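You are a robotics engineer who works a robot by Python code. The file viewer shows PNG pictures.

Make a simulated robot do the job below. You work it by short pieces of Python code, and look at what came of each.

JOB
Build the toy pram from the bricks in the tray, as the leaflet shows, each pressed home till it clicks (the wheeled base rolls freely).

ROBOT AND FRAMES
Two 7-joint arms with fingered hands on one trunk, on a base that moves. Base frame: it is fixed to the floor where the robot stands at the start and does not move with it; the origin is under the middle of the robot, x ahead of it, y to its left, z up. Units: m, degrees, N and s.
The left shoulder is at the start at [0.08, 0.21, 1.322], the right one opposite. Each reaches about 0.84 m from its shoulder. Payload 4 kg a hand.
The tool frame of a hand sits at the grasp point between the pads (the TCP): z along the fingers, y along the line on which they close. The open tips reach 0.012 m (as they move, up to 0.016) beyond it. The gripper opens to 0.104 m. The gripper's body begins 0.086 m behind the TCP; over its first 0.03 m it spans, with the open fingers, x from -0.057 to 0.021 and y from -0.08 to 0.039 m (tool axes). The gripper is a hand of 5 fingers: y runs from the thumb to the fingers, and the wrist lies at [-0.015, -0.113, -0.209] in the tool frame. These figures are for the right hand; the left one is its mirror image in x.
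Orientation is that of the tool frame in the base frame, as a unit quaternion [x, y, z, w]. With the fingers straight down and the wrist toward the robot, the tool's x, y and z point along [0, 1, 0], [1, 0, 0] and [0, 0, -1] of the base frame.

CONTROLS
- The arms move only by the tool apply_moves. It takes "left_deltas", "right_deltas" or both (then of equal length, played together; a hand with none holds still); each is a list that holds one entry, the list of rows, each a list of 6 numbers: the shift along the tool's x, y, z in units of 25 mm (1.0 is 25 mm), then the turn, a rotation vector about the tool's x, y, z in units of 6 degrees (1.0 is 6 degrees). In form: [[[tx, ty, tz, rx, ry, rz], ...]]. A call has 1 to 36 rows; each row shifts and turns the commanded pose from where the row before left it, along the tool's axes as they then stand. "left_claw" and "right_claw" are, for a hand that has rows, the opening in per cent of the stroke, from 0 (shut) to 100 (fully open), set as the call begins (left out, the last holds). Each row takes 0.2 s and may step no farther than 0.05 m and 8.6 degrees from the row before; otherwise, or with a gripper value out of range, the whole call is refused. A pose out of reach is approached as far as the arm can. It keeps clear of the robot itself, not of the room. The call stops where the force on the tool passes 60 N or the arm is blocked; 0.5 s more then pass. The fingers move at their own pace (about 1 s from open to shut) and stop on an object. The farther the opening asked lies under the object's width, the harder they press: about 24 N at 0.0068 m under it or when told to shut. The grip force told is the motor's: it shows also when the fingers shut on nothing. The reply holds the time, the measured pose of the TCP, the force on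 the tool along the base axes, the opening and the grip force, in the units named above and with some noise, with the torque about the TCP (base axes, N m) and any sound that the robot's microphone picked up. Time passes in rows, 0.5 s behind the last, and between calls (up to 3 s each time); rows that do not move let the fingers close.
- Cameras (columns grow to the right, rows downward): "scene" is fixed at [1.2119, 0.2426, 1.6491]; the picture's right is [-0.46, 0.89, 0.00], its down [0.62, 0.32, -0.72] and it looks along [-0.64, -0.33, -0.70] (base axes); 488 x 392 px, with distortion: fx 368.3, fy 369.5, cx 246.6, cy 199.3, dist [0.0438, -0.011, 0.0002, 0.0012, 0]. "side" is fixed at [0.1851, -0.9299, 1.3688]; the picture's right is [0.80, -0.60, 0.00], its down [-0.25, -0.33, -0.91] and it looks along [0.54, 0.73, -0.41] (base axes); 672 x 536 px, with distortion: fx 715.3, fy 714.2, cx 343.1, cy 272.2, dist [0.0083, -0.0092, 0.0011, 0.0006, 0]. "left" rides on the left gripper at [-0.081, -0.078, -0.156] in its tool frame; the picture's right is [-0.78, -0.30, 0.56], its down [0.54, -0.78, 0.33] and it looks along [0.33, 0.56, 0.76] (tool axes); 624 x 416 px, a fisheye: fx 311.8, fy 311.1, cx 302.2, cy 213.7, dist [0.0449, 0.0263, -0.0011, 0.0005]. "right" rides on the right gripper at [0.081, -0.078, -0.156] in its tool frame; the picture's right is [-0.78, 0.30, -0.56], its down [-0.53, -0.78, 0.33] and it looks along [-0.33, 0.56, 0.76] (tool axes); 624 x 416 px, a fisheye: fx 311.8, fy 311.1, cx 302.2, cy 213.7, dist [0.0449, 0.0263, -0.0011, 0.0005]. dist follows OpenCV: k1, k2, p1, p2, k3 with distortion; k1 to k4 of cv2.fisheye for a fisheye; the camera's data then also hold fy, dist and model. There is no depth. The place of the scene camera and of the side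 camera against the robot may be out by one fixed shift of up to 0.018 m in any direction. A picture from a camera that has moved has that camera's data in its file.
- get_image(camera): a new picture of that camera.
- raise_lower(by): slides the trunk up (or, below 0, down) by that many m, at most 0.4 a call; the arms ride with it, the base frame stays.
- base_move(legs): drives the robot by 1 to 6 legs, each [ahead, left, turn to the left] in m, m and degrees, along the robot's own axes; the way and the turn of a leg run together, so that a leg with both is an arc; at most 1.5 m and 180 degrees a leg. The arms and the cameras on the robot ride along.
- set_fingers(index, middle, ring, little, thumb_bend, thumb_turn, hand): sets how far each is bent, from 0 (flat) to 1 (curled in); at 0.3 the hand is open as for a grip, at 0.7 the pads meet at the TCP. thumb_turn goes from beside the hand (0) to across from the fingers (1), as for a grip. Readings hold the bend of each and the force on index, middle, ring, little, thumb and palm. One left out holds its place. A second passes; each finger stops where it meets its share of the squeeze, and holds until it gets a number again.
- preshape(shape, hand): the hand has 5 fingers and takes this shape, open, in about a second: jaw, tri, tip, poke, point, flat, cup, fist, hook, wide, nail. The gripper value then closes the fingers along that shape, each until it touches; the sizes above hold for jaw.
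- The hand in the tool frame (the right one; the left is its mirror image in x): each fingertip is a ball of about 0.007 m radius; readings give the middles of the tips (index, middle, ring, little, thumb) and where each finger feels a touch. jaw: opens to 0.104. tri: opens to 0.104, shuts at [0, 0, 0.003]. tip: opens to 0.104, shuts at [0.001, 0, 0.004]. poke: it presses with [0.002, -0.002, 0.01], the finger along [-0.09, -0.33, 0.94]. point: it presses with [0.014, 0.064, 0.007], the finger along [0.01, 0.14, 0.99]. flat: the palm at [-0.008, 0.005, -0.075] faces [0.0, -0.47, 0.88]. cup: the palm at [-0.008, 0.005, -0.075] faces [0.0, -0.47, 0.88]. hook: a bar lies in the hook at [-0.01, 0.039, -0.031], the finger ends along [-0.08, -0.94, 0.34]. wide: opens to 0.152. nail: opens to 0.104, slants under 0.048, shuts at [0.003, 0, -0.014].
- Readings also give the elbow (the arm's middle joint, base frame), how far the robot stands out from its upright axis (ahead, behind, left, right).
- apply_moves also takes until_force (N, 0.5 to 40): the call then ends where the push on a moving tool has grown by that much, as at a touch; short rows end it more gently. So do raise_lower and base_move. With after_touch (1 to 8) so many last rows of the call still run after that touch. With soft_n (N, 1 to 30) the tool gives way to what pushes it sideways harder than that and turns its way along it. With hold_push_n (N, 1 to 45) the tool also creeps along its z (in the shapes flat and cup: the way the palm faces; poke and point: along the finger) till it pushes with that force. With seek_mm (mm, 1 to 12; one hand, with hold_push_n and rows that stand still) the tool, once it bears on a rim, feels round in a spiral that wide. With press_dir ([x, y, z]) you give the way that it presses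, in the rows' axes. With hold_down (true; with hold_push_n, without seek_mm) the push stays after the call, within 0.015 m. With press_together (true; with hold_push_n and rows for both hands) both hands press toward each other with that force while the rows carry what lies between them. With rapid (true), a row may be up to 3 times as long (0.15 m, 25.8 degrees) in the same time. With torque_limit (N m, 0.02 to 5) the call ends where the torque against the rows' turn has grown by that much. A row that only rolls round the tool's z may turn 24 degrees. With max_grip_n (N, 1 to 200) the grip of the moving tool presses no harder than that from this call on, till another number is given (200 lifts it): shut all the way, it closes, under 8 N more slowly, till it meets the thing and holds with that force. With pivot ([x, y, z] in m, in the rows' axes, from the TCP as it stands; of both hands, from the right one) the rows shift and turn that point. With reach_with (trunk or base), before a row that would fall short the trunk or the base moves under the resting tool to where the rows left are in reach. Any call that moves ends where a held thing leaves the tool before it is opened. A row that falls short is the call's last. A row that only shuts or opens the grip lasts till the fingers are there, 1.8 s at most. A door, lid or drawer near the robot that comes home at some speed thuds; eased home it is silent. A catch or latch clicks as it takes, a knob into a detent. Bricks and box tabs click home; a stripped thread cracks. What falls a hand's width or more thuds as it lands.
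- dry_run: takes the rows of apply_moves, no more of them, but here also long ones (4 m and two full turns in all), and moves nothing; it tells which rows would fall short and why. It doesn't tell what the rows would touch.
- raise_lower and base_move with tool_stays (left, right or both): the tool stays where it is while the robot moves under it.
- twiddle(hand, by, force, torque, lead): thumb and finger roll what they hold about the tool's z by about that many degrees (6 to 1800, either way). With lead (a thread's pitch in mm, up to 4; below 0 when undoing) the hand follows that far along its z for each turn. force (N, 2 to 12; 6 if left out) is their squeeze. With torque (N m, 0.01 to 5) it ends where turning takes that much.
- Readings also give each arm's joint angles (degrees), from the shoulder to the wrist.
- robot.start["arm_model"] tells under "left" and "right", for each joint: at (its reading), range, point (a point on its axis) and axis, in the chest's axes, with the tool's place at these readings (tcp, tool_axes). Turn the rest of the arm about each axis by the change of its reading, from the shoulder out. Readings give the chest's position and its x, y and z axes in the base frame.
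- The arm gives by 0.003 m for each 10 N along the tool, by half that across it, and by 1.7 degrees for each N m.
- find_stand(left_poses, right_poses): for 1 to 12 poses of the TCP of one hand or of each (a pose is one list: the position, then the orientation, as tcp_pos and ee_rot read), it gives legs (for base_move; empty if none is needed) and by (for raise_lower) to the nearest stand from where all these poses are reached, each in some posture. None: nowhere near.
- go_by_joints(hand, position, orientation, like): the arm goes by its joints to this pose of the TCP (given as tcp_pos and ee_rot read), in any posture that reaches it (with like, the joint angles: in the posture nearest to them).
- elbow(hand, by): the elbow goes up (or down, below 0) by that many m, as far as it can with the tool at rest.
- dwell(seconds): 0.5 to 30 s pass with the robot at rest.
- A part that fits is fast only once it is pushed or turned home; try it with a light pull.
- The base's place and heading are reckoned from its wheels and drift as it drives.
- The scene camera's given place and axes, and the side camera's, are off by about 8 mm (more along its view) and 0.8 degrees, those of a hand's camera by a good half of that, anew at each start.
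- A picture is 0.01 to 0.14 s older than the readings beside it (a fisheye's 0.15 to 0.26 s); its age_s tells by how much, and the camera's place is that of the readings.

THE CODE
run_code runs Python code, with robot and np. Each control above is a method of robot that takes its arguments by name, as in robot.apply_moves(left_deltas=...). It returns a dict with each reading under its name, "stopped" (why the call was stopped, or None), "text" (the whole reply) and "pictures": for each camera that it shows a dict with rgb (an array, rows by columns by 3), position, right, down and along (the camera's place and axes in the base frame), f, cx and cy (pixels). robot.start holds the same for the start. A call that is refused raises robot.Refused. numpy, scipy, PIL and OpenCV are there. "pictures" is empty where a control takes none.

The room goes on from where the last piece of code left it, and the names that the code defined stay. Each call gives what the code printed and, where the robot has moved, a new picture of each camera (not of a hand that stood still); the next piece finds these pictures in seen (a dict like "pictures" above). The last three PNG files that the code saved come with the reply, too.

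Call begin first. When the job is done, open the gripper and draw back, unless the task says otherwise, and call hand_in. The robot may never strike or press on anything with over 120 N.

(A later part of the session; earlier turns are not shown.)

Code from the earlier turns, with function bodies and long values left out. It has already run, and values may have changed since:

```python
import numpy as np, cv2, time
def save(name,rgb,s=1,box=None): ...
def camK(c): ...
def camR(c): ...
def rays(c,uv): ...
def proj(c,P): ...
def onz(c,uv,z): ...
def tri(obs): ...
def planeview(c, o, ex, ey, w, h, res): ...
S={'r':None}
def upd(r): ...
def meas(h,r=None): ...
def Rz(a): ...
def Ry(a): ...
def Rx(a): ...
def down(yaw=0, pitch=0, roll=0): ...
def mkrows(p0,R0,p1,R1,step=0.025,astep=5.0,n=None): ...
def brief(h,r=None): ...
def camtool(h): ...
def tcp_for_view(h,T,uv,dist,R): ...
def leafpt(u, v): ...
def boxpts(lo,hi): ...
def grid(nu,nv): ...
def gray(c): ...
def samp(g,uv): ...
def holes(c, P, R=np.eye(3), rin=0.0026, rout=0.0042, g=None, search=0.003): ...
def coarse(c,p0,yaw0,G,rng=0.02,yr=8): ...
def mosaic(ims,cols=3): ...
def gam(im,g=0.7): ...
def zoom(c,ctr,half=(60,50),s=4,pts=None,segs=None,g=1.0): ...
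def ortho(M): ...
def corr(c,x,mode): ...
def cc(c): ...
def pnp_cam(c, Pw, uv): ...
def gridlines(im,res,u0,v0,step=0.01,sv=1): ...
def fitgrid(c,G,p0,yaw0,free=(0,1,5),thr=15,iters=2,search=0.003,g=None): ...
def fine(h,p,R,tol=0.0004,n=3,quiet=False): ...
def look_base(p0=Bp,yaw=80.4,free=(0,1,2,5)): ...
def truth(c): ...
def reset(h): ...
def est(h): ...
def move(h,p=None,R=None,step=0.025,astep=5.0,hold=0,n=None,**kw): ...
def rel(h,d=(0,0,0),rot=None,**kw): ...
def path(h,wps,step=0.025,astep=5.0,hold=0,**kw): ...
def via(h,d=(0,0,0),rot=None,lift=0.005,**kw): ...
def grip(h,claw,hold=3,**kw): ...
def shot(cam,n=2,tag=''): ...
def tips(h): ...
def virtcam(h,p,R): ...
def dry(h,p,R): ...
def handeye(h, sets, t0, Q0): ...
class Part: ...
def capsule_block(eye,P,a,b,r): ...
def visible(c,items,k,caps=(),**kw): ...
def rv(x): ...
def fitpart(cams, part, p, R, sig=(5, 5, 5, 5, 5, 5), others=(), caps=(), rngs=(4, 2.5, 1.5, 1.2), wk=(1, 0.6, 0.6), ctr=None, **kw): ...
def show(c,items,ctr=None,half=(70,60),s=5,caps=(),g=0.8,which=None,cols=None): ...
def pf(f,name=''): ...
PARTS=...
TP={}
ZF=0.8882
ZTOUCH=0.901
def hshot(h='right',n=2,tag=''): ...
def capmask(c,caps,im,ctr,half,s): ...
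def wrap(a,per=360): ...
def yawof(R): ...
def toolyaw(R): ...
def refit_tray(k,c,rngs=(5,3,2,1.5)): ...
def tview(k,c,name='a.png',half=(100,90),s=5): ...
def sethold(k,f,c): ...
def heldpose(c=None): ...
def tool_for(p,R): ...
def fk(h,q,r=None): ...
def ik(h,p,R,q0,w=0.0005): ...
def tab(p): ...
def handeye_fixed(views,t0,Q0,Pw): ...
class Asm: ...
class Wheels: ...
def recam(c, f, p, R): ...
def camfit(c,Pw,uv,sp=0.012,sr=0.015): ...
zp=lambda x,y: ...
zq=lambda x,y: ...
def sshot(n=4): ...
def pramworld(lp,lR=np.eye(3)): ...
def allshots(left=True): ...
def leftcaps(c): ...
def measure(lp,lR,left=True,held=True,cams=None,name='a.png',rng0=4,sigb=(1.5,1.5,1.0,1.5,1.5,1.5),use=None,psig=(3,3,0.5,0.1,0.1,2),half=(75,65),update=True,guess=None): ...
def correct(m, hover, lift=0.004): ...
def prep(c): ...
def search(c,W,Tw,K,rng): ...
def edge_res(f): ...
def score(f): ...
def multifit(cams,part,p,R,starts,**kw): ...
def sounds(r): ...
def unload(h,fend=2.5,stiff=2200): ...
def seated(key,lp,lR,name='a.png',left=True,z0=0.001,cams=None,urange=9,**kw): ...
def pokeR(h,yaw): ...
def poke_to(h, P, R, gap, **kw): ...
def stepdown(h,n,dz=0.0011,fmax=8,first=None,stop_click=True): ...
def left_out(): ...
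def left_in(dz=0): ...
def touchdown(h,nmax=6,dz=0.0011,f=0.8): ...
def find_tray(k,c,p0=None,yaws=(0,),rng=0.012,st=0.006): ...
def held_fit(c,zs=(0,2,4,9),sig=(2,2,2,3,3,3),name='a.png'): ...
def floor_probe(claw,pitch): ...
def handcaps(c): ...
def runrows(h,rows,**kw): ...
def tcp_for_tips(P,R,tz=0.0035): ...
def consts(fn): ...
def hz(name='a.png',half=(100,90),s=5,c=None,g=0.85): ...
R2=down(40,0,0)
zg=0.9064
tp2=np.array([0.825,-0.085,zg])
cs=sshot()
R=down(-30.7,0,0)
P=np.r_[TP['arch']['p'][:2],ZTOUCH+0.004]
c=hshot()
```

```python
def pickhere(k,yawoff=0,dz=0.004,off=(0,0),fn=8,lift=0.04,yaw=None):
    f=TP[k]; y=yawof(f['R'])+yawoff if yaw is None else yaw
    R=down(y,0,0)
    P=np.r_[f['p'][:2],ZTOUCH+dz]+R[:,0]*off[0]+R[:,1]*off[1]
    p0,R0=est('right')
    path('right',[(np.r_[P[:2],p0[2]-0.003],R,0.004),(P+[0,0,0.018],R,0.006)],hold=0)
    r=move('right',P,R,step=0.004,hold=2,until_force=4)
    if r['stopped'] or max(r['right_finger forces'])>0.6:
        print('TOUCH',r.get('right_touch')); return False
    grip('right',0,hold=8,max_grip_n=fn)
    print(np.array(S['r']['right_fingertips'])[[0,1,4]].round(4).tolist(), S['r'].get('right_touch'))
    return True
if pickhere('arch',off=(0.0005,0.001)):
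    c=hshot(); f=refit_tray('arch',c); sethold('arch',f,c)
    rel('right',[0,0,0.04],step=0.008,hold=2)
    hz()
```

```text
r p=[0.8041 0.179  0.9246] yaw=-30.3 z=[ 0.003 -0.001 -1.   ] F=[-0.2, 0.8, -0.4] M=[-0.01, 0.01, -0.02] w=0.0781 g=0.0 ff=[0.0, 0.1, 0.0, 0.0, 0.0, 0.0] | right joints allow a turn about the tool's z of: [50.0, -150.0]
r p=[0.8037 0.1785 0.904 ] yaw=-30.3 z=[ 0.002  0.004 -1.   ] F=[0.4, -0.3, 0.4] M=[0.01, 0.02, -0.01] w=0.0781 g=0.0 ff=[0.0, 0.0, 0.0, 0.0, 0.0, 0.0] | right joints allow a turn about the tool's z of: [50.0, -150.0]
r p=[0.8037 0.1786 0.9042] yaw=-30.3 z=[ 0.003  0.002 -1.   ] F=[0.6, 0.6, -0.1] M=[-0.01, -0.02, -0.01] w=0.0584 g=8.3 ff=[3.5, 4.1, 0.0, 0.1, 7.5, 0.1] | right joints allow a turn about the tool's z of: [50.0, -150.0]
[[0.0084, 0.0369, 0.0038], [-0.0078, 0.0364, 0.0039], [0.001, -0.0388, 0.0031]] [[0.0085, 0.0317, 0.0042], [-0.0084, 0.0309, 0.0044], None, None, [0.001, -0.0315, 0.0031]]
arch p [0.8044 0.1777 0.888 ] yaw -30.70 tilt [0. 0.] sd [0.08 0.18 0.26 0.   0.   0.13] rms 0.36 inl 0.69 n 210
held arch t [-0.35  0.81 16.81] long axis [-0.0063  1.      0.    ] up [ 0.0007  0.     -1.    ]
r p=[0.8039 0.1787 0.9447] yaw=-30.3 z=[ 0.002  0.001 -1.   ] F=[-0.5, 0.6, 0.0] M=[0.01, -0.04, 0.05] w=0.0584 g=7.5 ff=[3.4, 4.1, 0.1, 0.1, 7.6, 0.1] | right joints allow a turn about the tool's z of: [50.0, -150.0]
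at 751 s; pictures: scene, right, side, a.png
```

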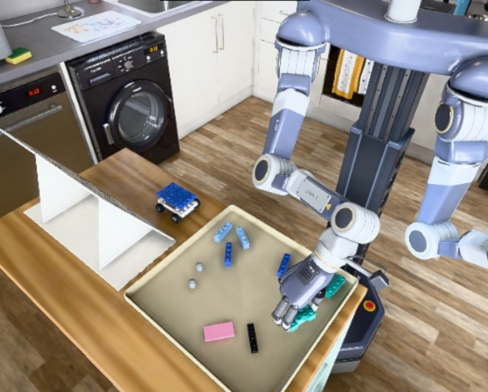

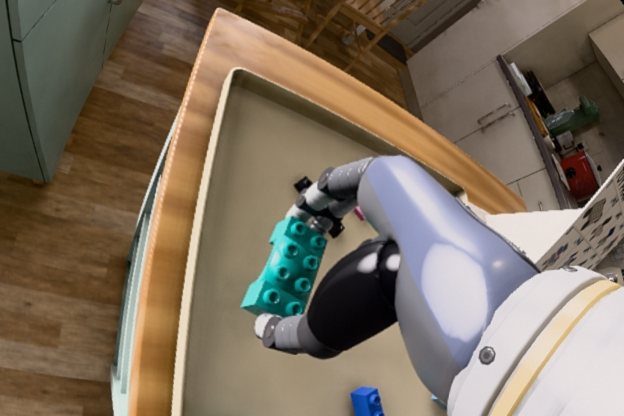

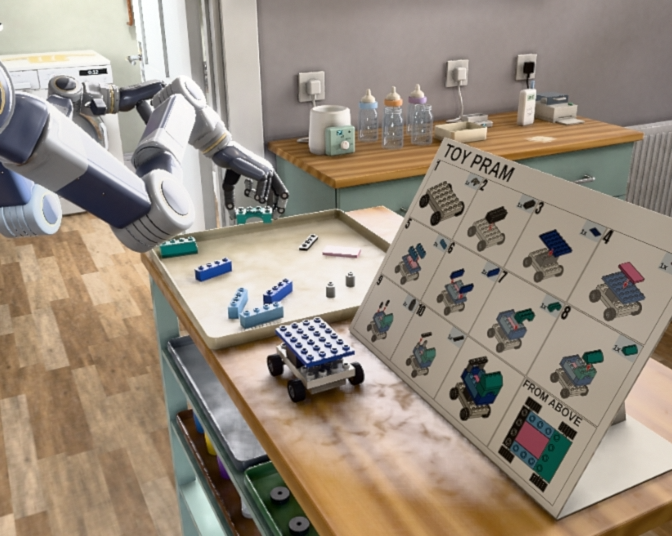

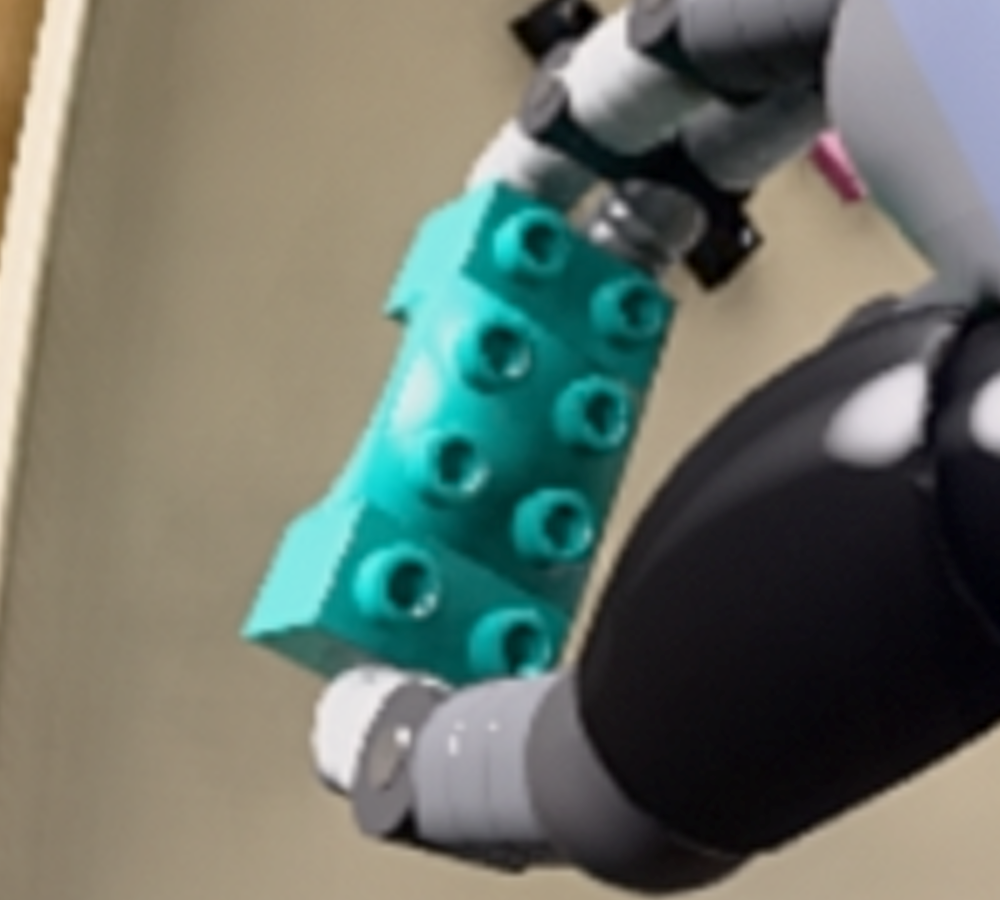

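```python
def putdown(k,xy,yaw,claw,zg,lift=0.04,fmax=1.2):
    R2=down(yaw,0,0); tp2=np.r_[xy,zg]
    path('right',[(np.r_[xy,max(est('right')[0][2],zg+0.03)],R2),(tp2+[0,0,0.004],R2,0.008)],step=0.02,hold=3)
    stepdown('right',5,dz=0.0011,fmax=fmax)
    grip('right',claw,hold=4)
    rel('right',[0,0,lift],step=0.008,hold=2)
putdown('arch',[0.778,0.062],10,76,0.9042)
c=hshot()
TP['arch']['p']=np.array([0.778,0.062,ZF]); TP['arch']['R']=Rz(10)
f=find_tray('arch',c,rng=0.003,st=0.003); tview('arch',c)
```

```text
r p=[0.7788 0.0612 0.9077] yaw=10.1 z=[ 0.    -0.006 -1.   ] F=[0.1, -0.1, 0.1] M=[-0.02, -0.01, 0.01] w=0.0581 g=7.9 ff=[3.4, 4.0, 0.0, 0.0, 7.5, 0.0] | right joints allow a turn about the tool's z of: [150.0, -140.0]
down 1.1 p [0.778, 0.0612, 0.9074] F [-0.47  0.09 -0.32] ff [3.5, 4.0, 7.5] tip [ 8.4 36.9  3.8] []
down 2.2 p [0.7794, 0.0614, 0.9066] F [ 0.1   0.75 -0.14] ff [3.3, 4.1, 7.5] tip [ 8.4 36.9  3.8] []
down 3.3 p [0.7777, 0.0601, 0.9052] F [ 0.23 -0.37 -0.08] ff [3.3, 4.1, 7.6] tip [ 8.4 36.9  3.8] []
down 4.4 p [0.778, 0.0603, 0.905] F [-0.08 -0.13  1.07] ff [3.2, 4.0, 7.6] tip [ 8.4 36.9  3.8] []
down 5.5 p [0.7782, 0.0604, 0.9047] F [-0.83 -0.77  3.14] ff [3.1, 4.1, 7.8] tip [ 8.4 36.9  3.8] []
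r p=[0.7785 0.0615 0.902 ] yaw=10.1 z=[ 0.    -0.006 -1.   ] F=[-0.1, 0.2, 0.7] M=[-0.01, 0.01, 0.01] w=0.0784 g=0.0 ff=[0.0, 0.0, 0.0, 0.0, 0.0, 0.1] | right joints allow a turn about the tool's z of: [150.0, -140.0]
r p=[0.7792 0.0613 0.9427] yaw=10.1 z=[ 0.002 -0.004 -1.   ] F=[0.0, 0.7, -0.2] M=[-0.02, 0.0, 0.05] w=0.0784 g=0.0 ff=[0.0, 0.0, 0.0, 0.1, 0.1, 0.1] | right joints allow a turn about the tool's z of: [70.0, -150.0]
arch p [0.7798 0.0618 0.8879] yaw 9.55 tilt [0. 0.] sd [0.14 0.1  0.27 0.   0.   0.13] rms 0.30 inl 0.84 n 268
at 762 s; pictures: scene, right, side, a.png
```

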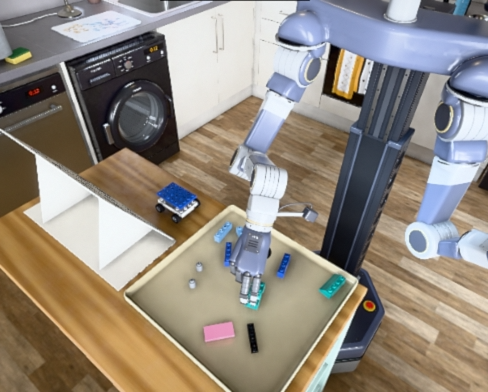

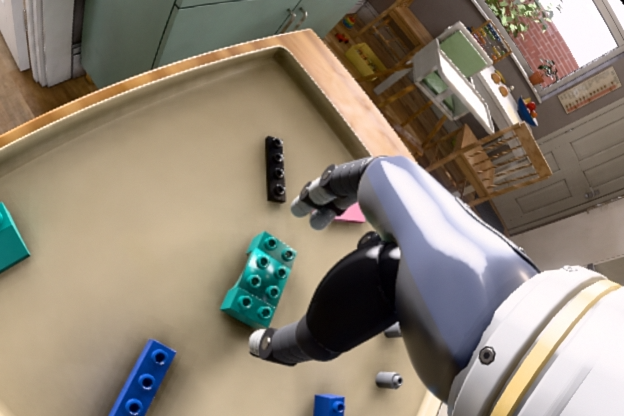

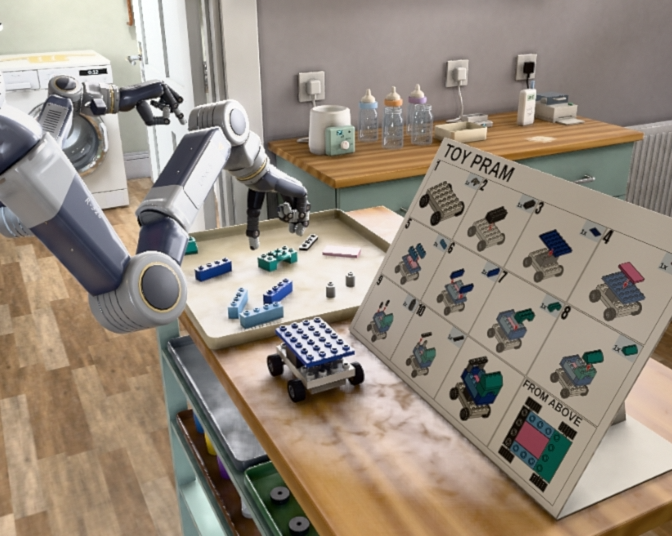

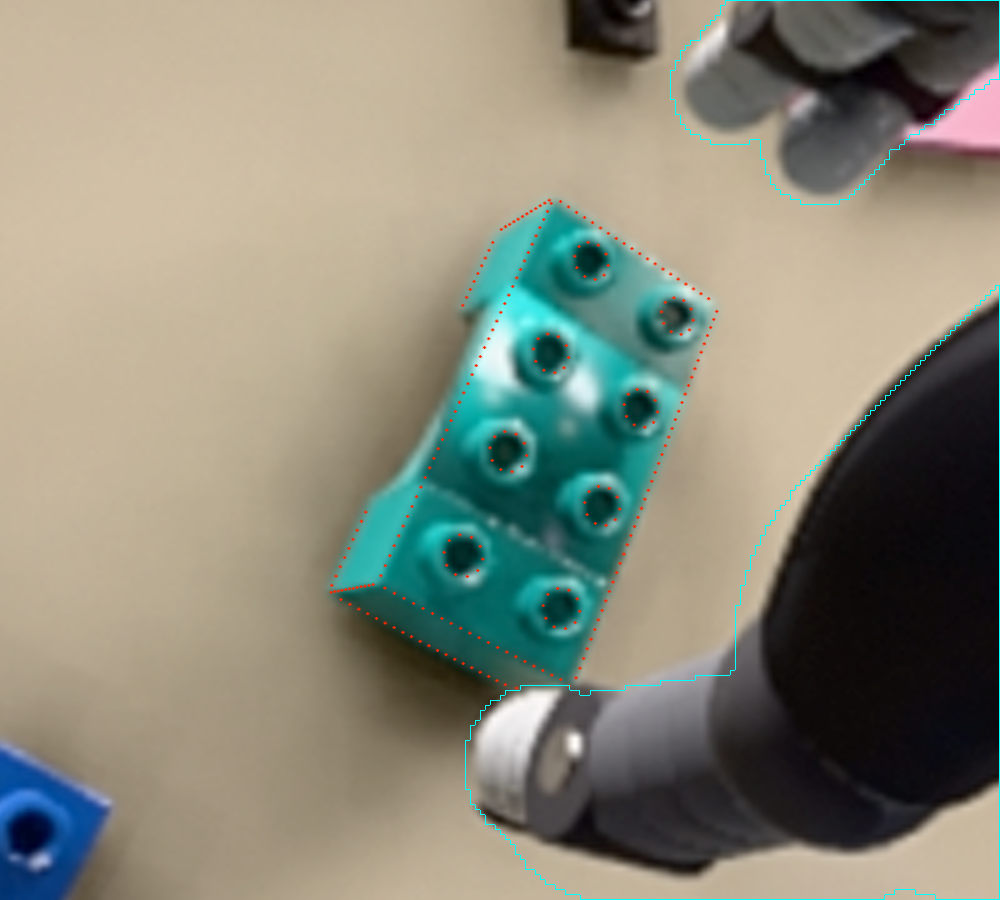

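```python
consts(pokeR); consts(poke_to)
rel('right',[0,0,0.03],step=0.015)
upd(robot.preshape(shape='poke',hand='right'))
Rp=pokeR('right',20)
f=TP['slope']
Ps=f['p']+f['R']@np.array([0,0.008,0]); Ps[2]=ZF+0.0236
poke_to('right',Ps,Rp,0.04,hold=2)
poke_to('right',Ps,Rp,0.012,step=0.01,hold=3)
c=hshot(); f=refit_tray('slope',c); tview('slope',c)
print(tips('right')[0], Ps)
```

```text
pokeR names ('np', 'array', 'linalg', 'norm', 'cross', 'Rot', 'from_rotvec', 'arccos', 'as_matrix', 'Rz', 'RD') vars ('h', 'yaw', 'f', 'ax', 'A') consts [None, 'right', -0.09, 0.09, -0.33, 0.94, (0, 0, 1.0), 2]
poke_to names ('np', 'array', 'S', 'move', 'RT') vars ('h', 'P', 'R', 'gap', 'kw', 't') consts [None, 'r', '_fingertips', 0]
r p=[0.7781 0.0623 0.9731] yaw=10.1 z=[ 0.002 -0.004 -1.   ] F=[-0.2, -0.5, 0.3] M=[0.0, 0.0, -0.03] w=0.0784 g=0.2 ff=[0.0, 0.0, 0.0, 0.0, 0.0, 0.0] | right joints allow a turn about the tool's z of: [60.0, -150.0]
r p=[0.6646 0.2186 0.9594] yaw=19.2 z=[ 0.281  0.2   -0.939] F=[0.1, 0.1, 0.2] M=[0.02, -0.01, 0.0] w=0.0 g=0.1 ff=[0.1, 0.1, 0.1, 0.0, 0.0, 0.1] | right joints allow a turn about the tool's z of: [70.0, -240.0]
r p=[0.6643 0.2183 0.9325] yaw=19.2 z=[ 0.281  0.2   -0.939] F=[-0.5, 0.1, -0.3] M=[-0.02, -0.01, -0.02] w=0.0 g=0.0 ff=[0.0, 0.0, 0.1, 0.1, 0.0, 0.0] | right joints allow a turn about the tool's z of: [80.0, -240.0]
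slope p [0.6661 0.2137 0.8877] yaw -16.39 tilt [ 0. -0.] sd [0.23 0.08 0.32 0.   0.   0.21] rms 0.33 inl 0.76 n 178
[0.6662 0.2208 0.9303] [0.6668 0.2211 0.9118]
at 768 s; pictures: scene, right, side, a.png
```

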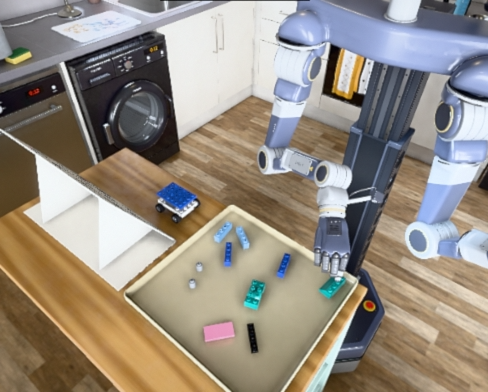

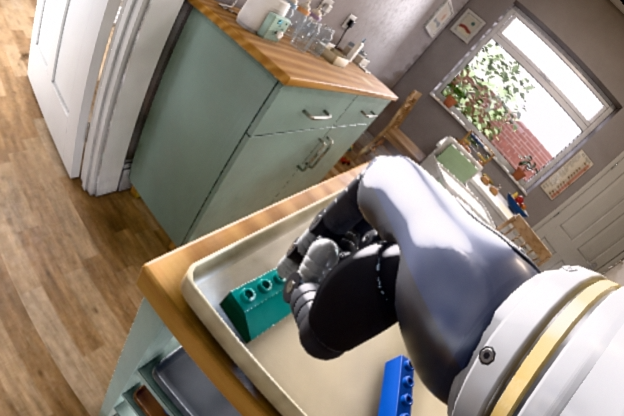

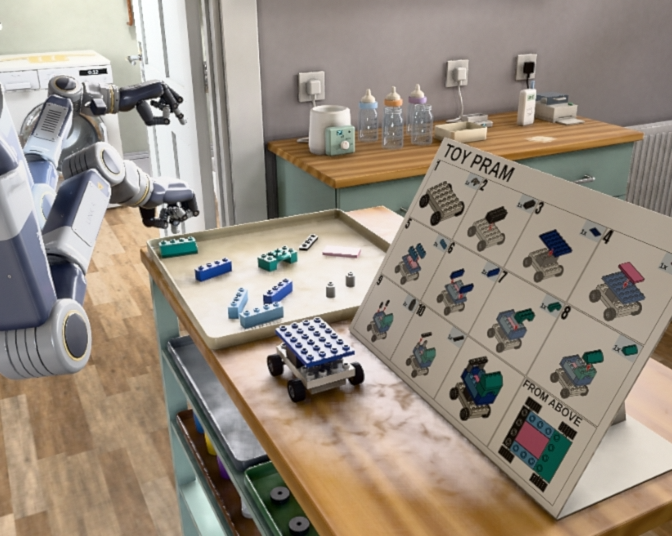

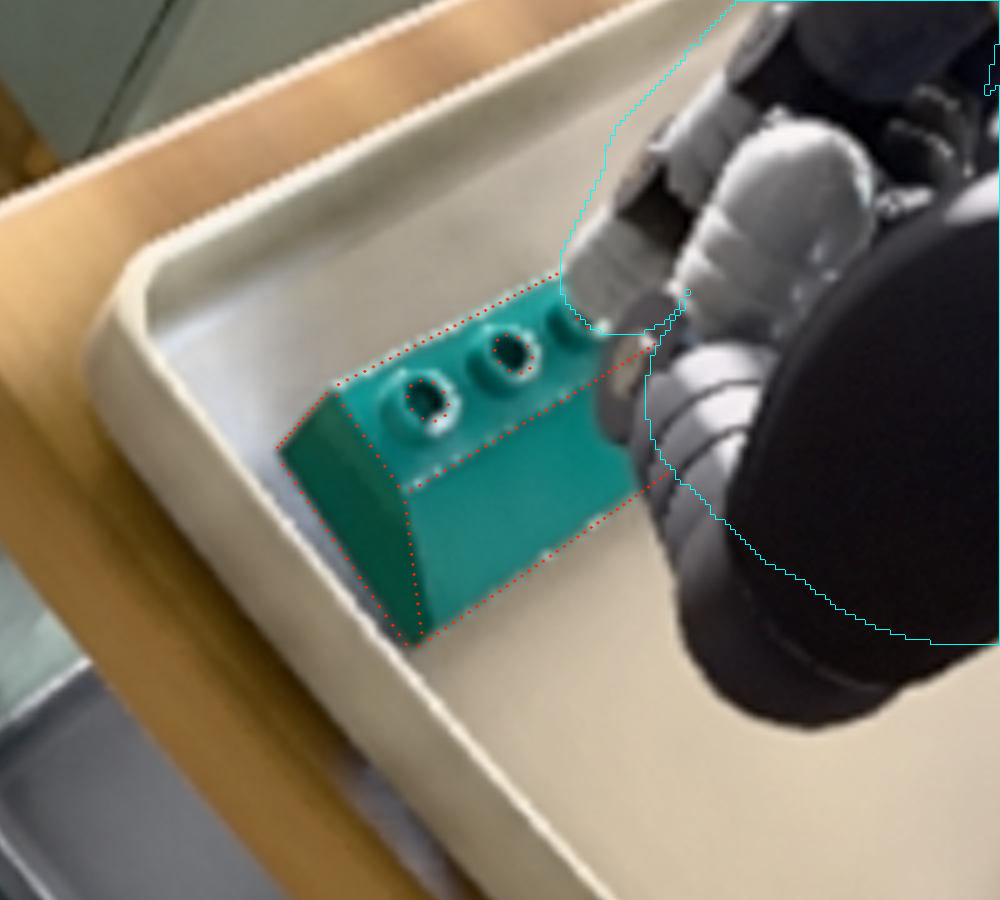

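```python
f=TP['slope']
Ps=f['p']+f['R']@np.array([0,0.007,0]); Ps[2]=ZF+0.0236
poke_to('right',Ps,Rp,0.002,step=0.004,hold=2)
touchdown('right',nmax=7)
print(S['r'].get('right_touch'), tips('right')[0])
d=f['R']@np.array([0.035,-0.004,0])
rel('right',d,step=0.004,hold=2)
rel('right',[0,0,0.03],step=0.008,hold=2)
c=hshot(); TP['slope']['p']=TP['slope']['p']+d
f=find_tray('slope',c,yaws=(-8,0,8),rng=0.006,st=0.006); tview('slope',c)
```

```text
r p=[0.6659 0.2174 0.9228] yaw=19.2 z=[ 0.281  0.2   -0.939] F=[0.7, 1.1, -0.6] M=[0.03, -0.03, 0.0] w=0.0 g=0.2 ff=[0.1, 0.0, 0.1, 0.0, 0.0, 0.1] | right joints allow a turn about the tool's z of: [80.0, -240.0]
  z 0.9215 [-0.04, 0.06, -0.17] [0.0, 0.0, 0.0, 0.0, 0.0, 0.0]
  z 0.9205 [0.13, 0.01, 0.12] [1.0, 0.0, 0.1, 0.0, 0.0, 0.1]
[[-0.001, 0.0022, 0.0102], None, None, None, None] [0.6656 0.2188 0.918 ]
r p=[0.6982 0.2041 0.9211] yaw=19.0 z=[ 0.283  0.201 -0.938] F=[-0.3, 0.8, -0.2] M=[-0.02, 0.02, -0.02] w=0.0 g=0.0 ff=[0.7, 0.1, 0.1, 0.0, 0.0, 0.0] | right joints allow a turn about the tool's z of: [190.0, -230.0]
r p=[0.6982 0.2042 0.9511] yaw=19.1 z=[ 0.283  0.201 -0.938] F=[-0.2, 0.2, 0.2] M=[0.02, 0.04, 0.04] w=0.0 g=0.0 ff=[0.1, 0.0, 0.0, 0.1, 0.1, 0.0] | right joints allow a turn about the tool's z of: [80.0, -230.0]
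slope p [0.6924 0.2008 0.8879] yaw -17.30 tilt [-0.  0.] sd [0.22 0.06 0.3  0.   0.   0.13] rms 0.37 inl 0.72 n 279
at 776 s; pictures: scene, right, side, a.png
```

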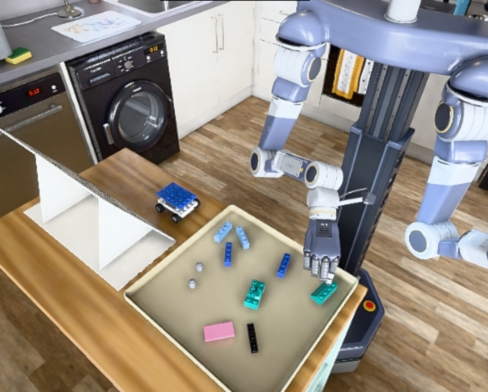

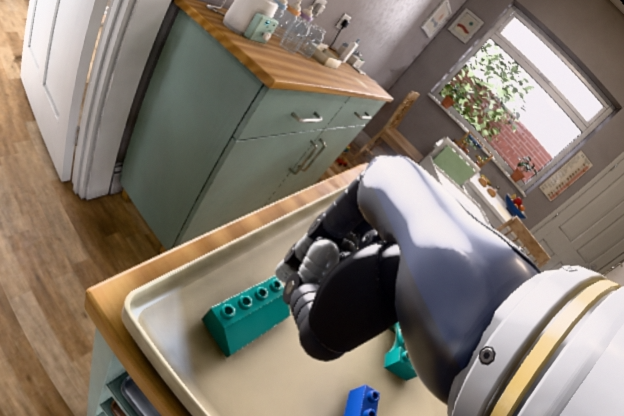

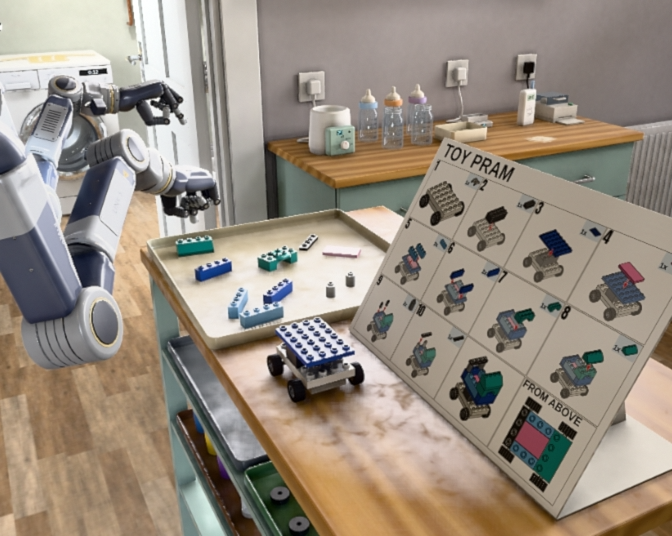

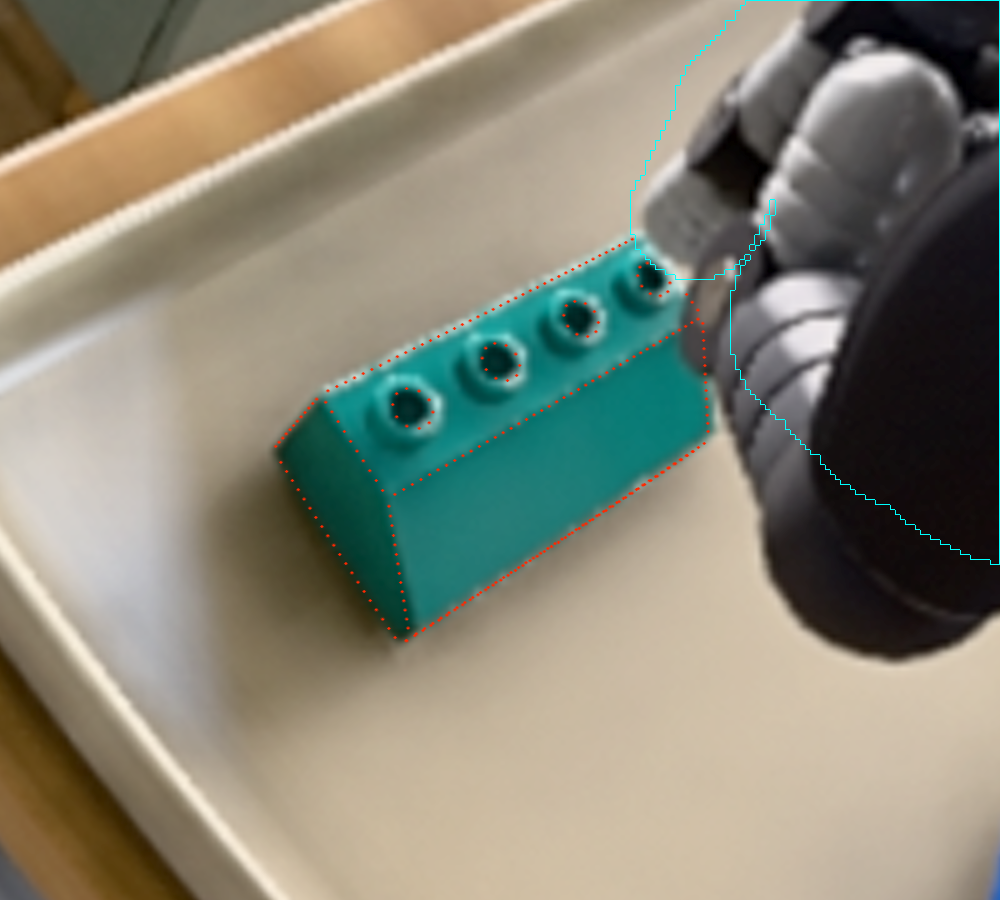

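```python
rel('right',[0,0,0.02],step=0.015)
upd(robot.preshape(shape='tri',hand='right'))
f=TP['slope']; y=yawof(f['R']); R=down(y,0,0)
P=np.r_[f['p'][:2],ZTOUCH+0.002]+R[:,0]*0.0045
print(dry('right',P,R))
path('right',[(P+[0,0,0.06],R),(P+[0,0,0.03],R,0.012)],step=0.025,astep=6,hold=3,claw=75,max_grip_n=200)
c=hshot(); f=refit_tray('slope',c)
if pickhere('slope',dz=0.002,off=(0.0045,0.001)):
    c=hshot(); f=refit_tray('slope',c); sethold('slope',f,c)
    rel('right',[0,0,0.035],step=0.008,hold=2)
    hz()
```

```text
r p=[0.6962 0.2046 0.9706] yaw=19.2 z=[ 0.28   0.198 -0.939] F=[-1.0, 0.3, 0.7] M=[0.0, 0.01, 0.01] w=0.0 g=0.0 ff=[0.0, 0.0, 0.0, 0.0, 0.0, 0.1] | right joints allow a turn about the tool's z of: [190.0, -230.0]
every row is in reach
r p=[0.6938 0.2057 0.9326] yaw=-17.4 z=[-0.001  0.004 -1.   ] F=[0.2, -0.2, 0.3] M=[0.03, 0.01, 0.0] w=0.0779 g=0.1 ff=[0.0, 0.0, 0.1, 0.0, 0.0, 0.0] | right joints allow a turn about the tool's z of: [20.0, -230.0]
slope p [0.6913 0.2009 0.8882] yaw -16.88 tilt [-0. -0.] sd [0.11 0.15 0.3  0.   0.   0.15] rms 0.36 inl 0.74 n 277
r p=[0.6938 0.2056 0.9213] yaw=-16.8 z=[-0.002  0.003 -1.   ] F=[0.9, -0.7, -0.1] M=[0.01, -0.04, 0.0] w=0.0779 g=0.1 ff=[0.1, 0.1, 0.0, 0.0, 0.0, 0.1] | right joints allow a turn about the tool's z of: [30.0, -230.0]
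r p=[0.6945 0.2047 0.9039] yaw=-16.8 z=[-0.002  0.003 -1.   ] F=[0.2, 0.1, 0.2] M=[0.0, 0.0, 0.02] w=0.0779 g=0.1 ff=[0.1, 0.0, 0.0, 0.0, 0.1, 0.0] | right joints allow a turn about the tool's z of: [120.0, -220.0]
r p=[0.6945 0.2046 0.904 ] yaw=-16.9 z=[-0.001  0.002 -1.   ] F=[0.2, 0.4, -1.0] M=[-0.01, -0.01, 0.02] w=0.0592 g=8.6 ff=[3.4, 3.9, 0.1, 0.0, 7.3, 0.0] | right joints allow a turn about the tool's z of: [120.0, -220.0]
[[0.0082, 0.0368, 0.0045], [-0.009, 0.0365, 0.0044], [-0.0003, -0.0375, 0.0031]] [[0.0077, 0.0321, 0.0039], [-0.0087, 0.0312, 0.0036], None, None, [0.0, -0.0318, 0.004]]
slope p [0.6925 0.1999 0.8879] yaw -17.32 tilt [ 0. -0.] sd [0.15 0.18 0.32 0.   0.   0.15] rms 0.26 inl 0.83 n 235
held slope t [-5.16  0.35 15.23] long axis [-0.0077  1.     -0.0005] up [ 0.0004 -0.0005 -1.    ]
r p=[0.6938 0.205  0.9375] yaw=-16.9 z=[-0.001  0.002 -1.   ] F=[0.7, 0.4, -0.2] M=[-0.01, -0.01, 0.02] w=0.0588 g=8.2 ff=[3.3, 3.9, 0.1, 0.0, 7.1, 0.0] | right joints allow a turn about the tool's z of: [20.0, -230.0]
at 789 s; pictures: scene, right, side, a.png
```

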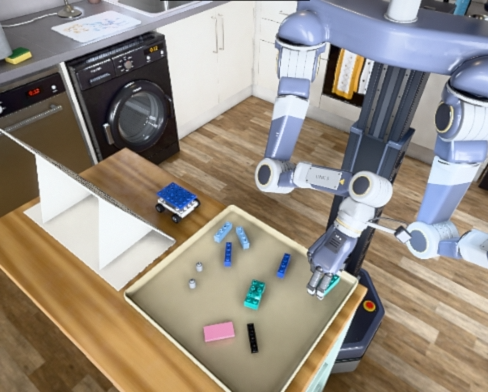

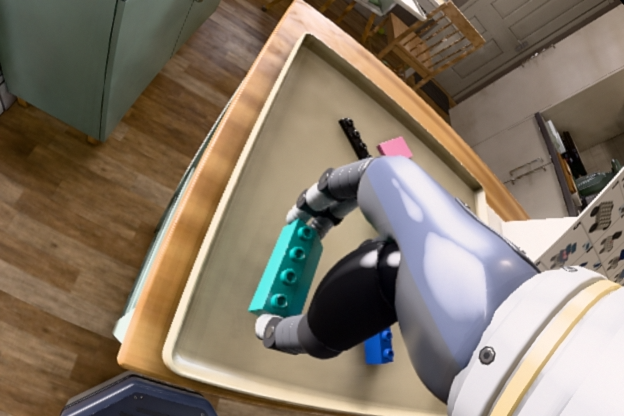

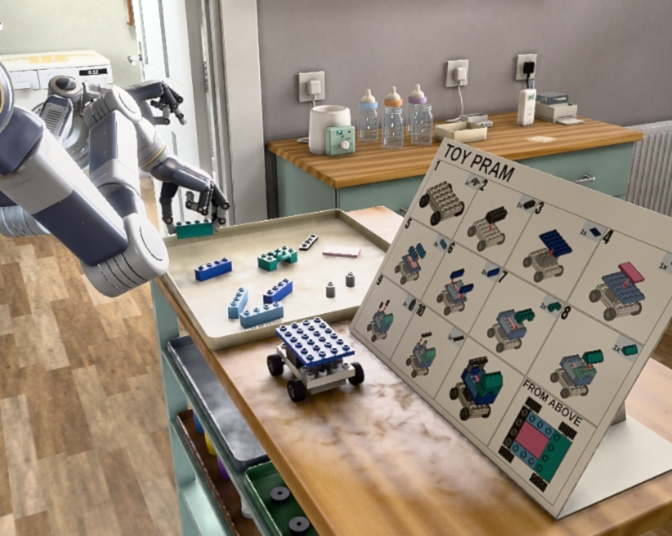

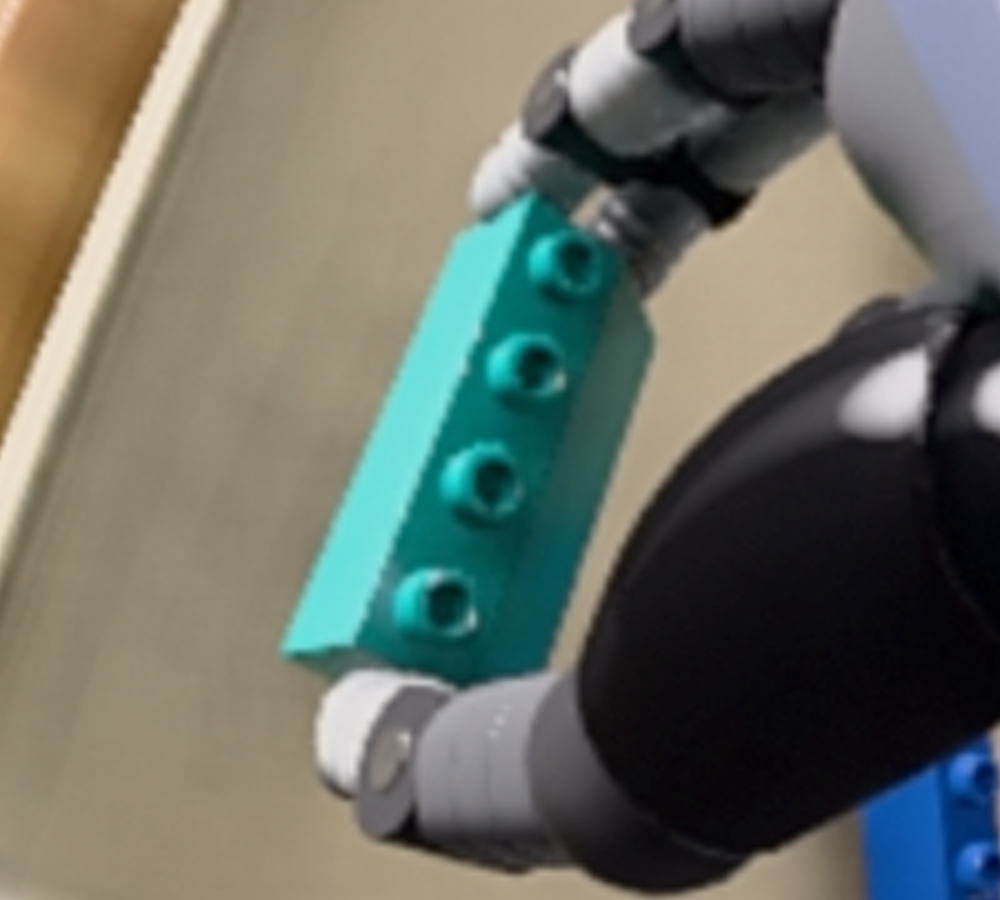

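```python
putdown('slope',[0.722,0.160],22,75,0.9040)
c=hshot()
TP['slope']['p']=np.array([0.724,0.155,ZF]); TP['slope']['R']=Rz(21.5)
f=find_tray('slope',c,rng=0.003,st=0.003); tview('slope',c)
for y in (127,-53):
    print(y,dry('right',np.r_[TP['black']['p'][:2],0.8825],down(y)))
```

```text
r p=[0.7212 0.1583 0.9067] yaw=21.8 z=[ 0.001 -0.003 -1.   ] F=[-0.5, 0.0, -0.4] M=[0.02, 0.03, -0.05] w=0.0588 g=7.9 ff=[3.4, 3.7, 0.0, 0.0, 7.1, 0.0] | right joints allow a turn about the tool's z of: [80.0, -180.0]
down 1.1 p [0.7218, 0.1594, 0.9079] F [ 0.55 -0.39 -0.02] ff [3.3, 3.8, 7.1] tip [ 8.2 36.8  4.5] []
down 2.2 p [0.7225, 0.1591, 0.9043] F [ 0.39  0.02 -0.09] ff [3.3, 3.8, 7.0] tip [ 8.2 36.8  4.5] []
down 3.3 p [0.7223, 0.1598, 0.905] F [-0.05  0.24  0.34] ff [3.4, 3.9, 7.1] tip [ 8.2 36.8  4.5] []
down 4.4 p [0.7233, 0.1596, 0.9034] F [ 0.2  -0.02  0.15] ff [3.3, 3.8, 7.1] tip [ 8.2 36.8  4.5] []
down 5.5 p [0.723, 0.1596, 0.903] F [-0.07 -0.26  0.93] ff [3.2, 3.8, 7.2] tip [ 8.2 36.8  4.5] []
r p=[0.7217 0.1596 0.9036] yaw=21.8 z=[ 0.001 -0.003 -1.   ] F=[0.6, 0.7, -0.5] M=[0.0, 0.02, 0.02] w=0.0784 g=0.1 ff=[0.1, 0.0, 0.1, 0.1, 0.0, 0.0] | right joints allow a turn about the tool's z of: [80.0, -170.0]
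r p=[0.7217 0.1593 0.943 ] yaw=21.8 z=[ 0.001 -0.003 -1.   ] F=[-0.2, 0.1, -0.4] M=[0.0, 0.0, 0.02] w=0.0784 g=0.0 ff=[0.1, 0.0, 0.0, 0.0, 0.1, 0.0] | right joints allow a turn about the tool's z of: [170.0, -180.0]
slope p [0.7241 0.1551 0.888 ] yaw 21.27 tilt [0. 0.] sd [0.16 0.08 0.3  0.   0.   0.14] rms 0.33 inl 0.75 n 285
127 right hand would fall short: row 12, 13, 14 (row 12: joint 4 at its end (1 is at the shoulder); short by 0.011 m and 7.0 degrees; no clear posture reaches the last pose from here; it does with the base 0.1 m ahead and 0.0 to the left and the trunk moved by -0.15; it does with the tool turned by [-4.0, -30.0, 0.0] degrees about the base axes; with reach_with the robot looks for a place from which the rows are in reach)
-53 every row is in reach
at 800 s; pictures: scene, right, side, a.png
```

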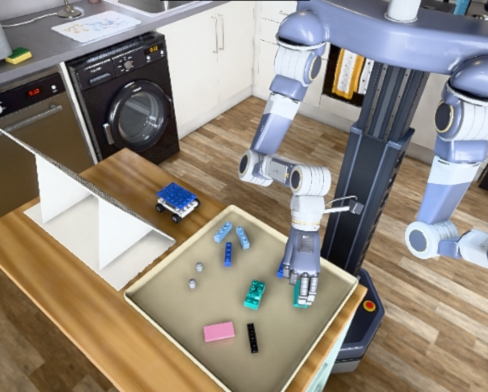

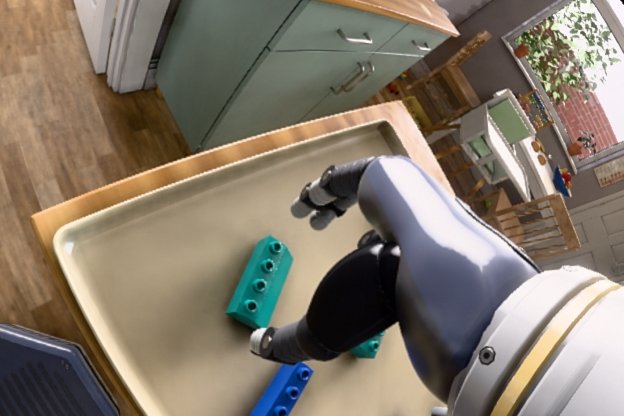

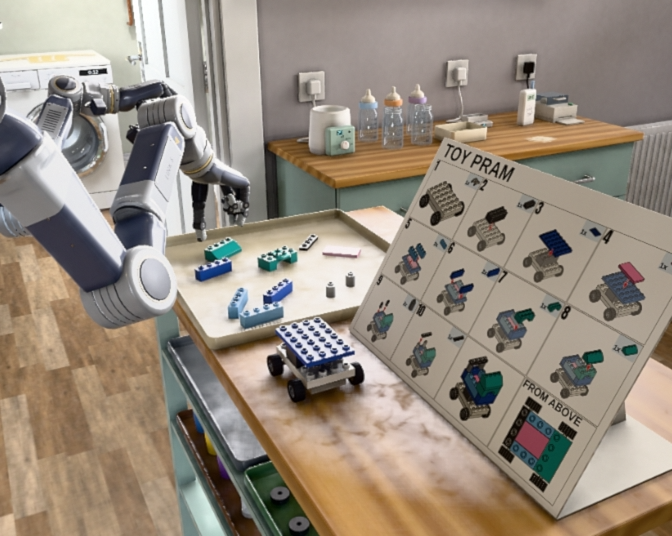

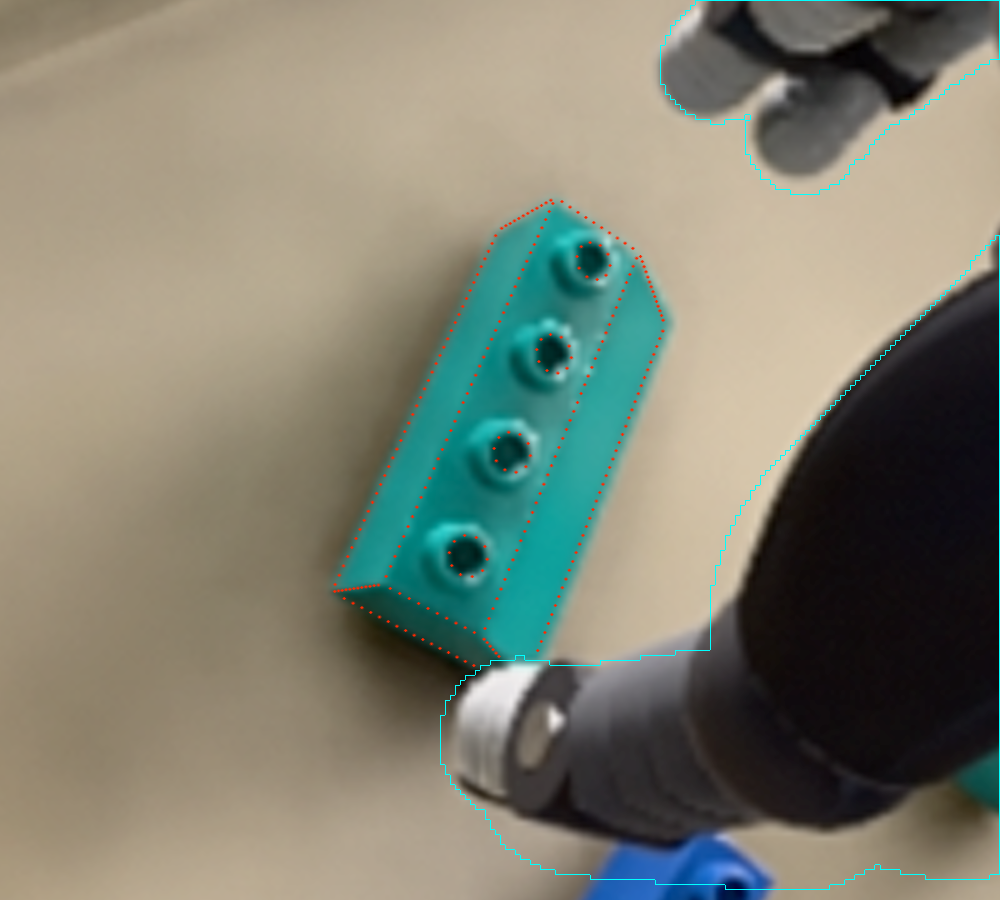

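```python
rel('right',[0,0,0.025],step=0.015)
upd(robot.preshape(shape='nail',hand='right'))
f=TP['pink']; y=yawof(f['R'])+90; R=down(y,0,0)
P=np.r_[f['p'][:2],0.8825]
print(y,dry('right',P,R))
path('right',[(P+[0,0,0.075],R),(P+[0,0,0.03],R,0.012)],step=0.025,astep=6,hold=3,claw=37,max_grip_n=200)
c=hshot(); f=refit_tray('pink',c); tview('pink',c)
print(np.array(S['r']['right_fingertips']).round(4))
```

```text
r p=[0.7219 0.1603 0.9669] yaw=21.8 z=[ 0.001 -0.003 -1.   ] F=[0.4, 0.0, -0.6] M=[-0.01, -0.02, 0.0] w=0.0784 g=0.0 ff=[0.1, 0.0, 0.1, 0.1, 0.0, 0.0] | right joints allow a turn about the tool's z of: [60.0, -190.0]
39.48853920180353 every row is in reach
r p=[0.8968 0.0333 0.9128] yaw=39.3 z=[ 0.  0. -1.] F=[0.2, 0.0, 0.0] M=[0.02, -0.04, -0.03] w=0.0396 g=0.1 ff=[0.0, 0.0, 0.0, 0.1, 0.0, 0.0] | right joints allow a turn about the tool's z of: [110.0, -40.0]
pink p [0.8969 0.0324 0.8882] yaw -50.18 tilt [ 0. -0.] sd [0.19 0.08 0.34 0.   0.   0.2 ] rms 0.15 inl 0.99 n 131
[[ 0.0012  0.0263 -0.0141]
 [-0.0089 -0.0042 -0.046 ]
 [-0.0255 -0.0074 -0.055 ]
 [-0.036  -0.0083 -0.0621]
 [ 0.0022 -0.0266 -0.0146]]
at 806 s; pictures: scene, right, side, a.png
```

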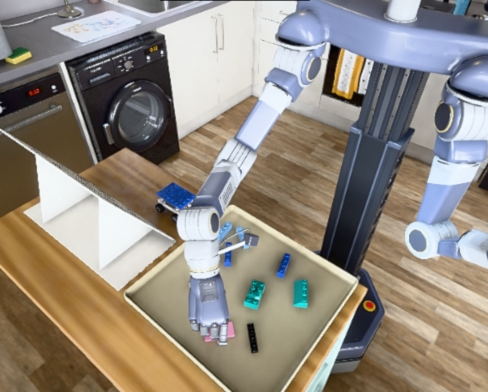

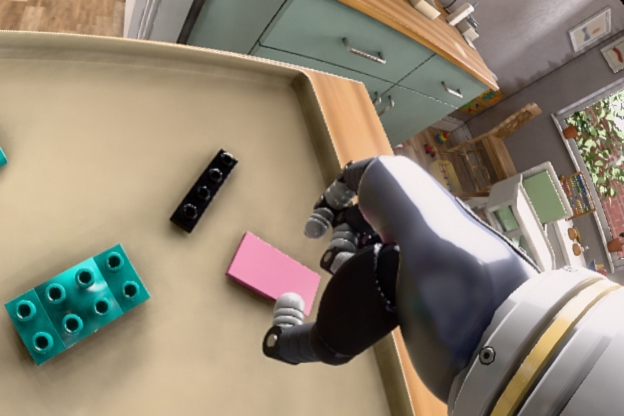

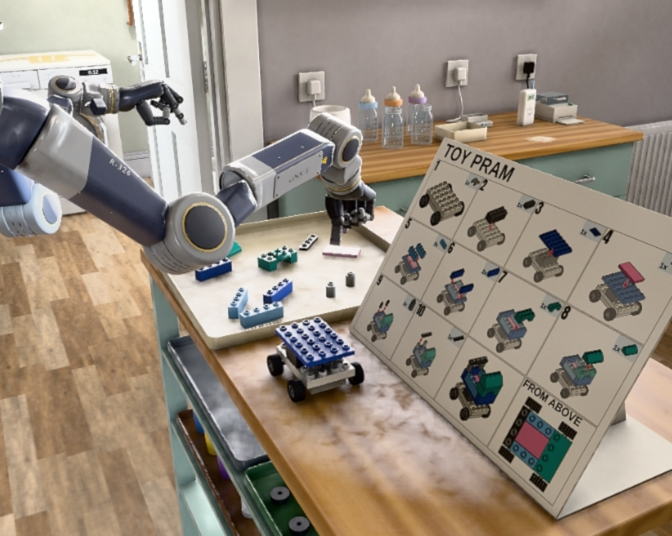

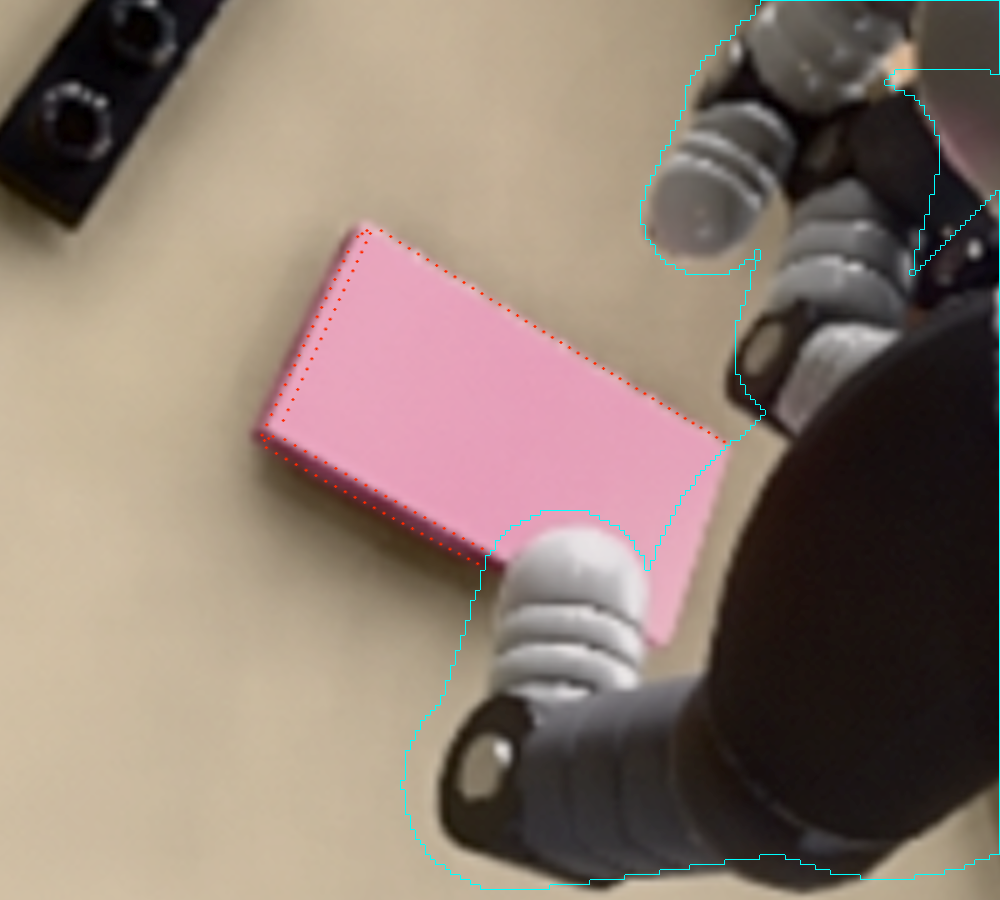

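```python
f=find_tray('pink',c,p0=TP['pink']['p']+R[:,0]*0.0018,rng=0.0,st=0.002)
f0=fitpart([c],PARTS['pink'],np.r_[(TP['pink']['p']+R[:,0]*0.0018)[:2],ZF],TP['pink']['R'],sig=(2,2,0.2,0.01,0.01,2),rngs=(1.5,1.2)); pf(f0,'alt')
save('a.png',show(c,[(PARTS['pink'],f0['p'],f0['R'])],ctr=np.array(proj(c,f0['p'])).reshape(-1),half=(60,55),s=8))
```

```text
Traceback (most recent call last):
  File "code108", line 1, in <module>
    f=find_tray('pink',c,p0=TP['pink']['p']+R[:,0]*0.0018,rng=0.0,st=0.002)
  File "code58", line 12, in find_tray
    f=fitpart([c],PARTS[pn],np.r_[p0+[a,b],ZF],Rz(yawof(f0['R'])+dy),sig=(5,5,0.2,0,0,5 if pn!='round' else 0),rngs=(6,3,1.5)); s=score(f)
                                  ~~^~~~~~
ValueError: operands could not be broadcast together with shapes (3,) (2,)
at 806 s; pictures: none, as the robot has not moved
```

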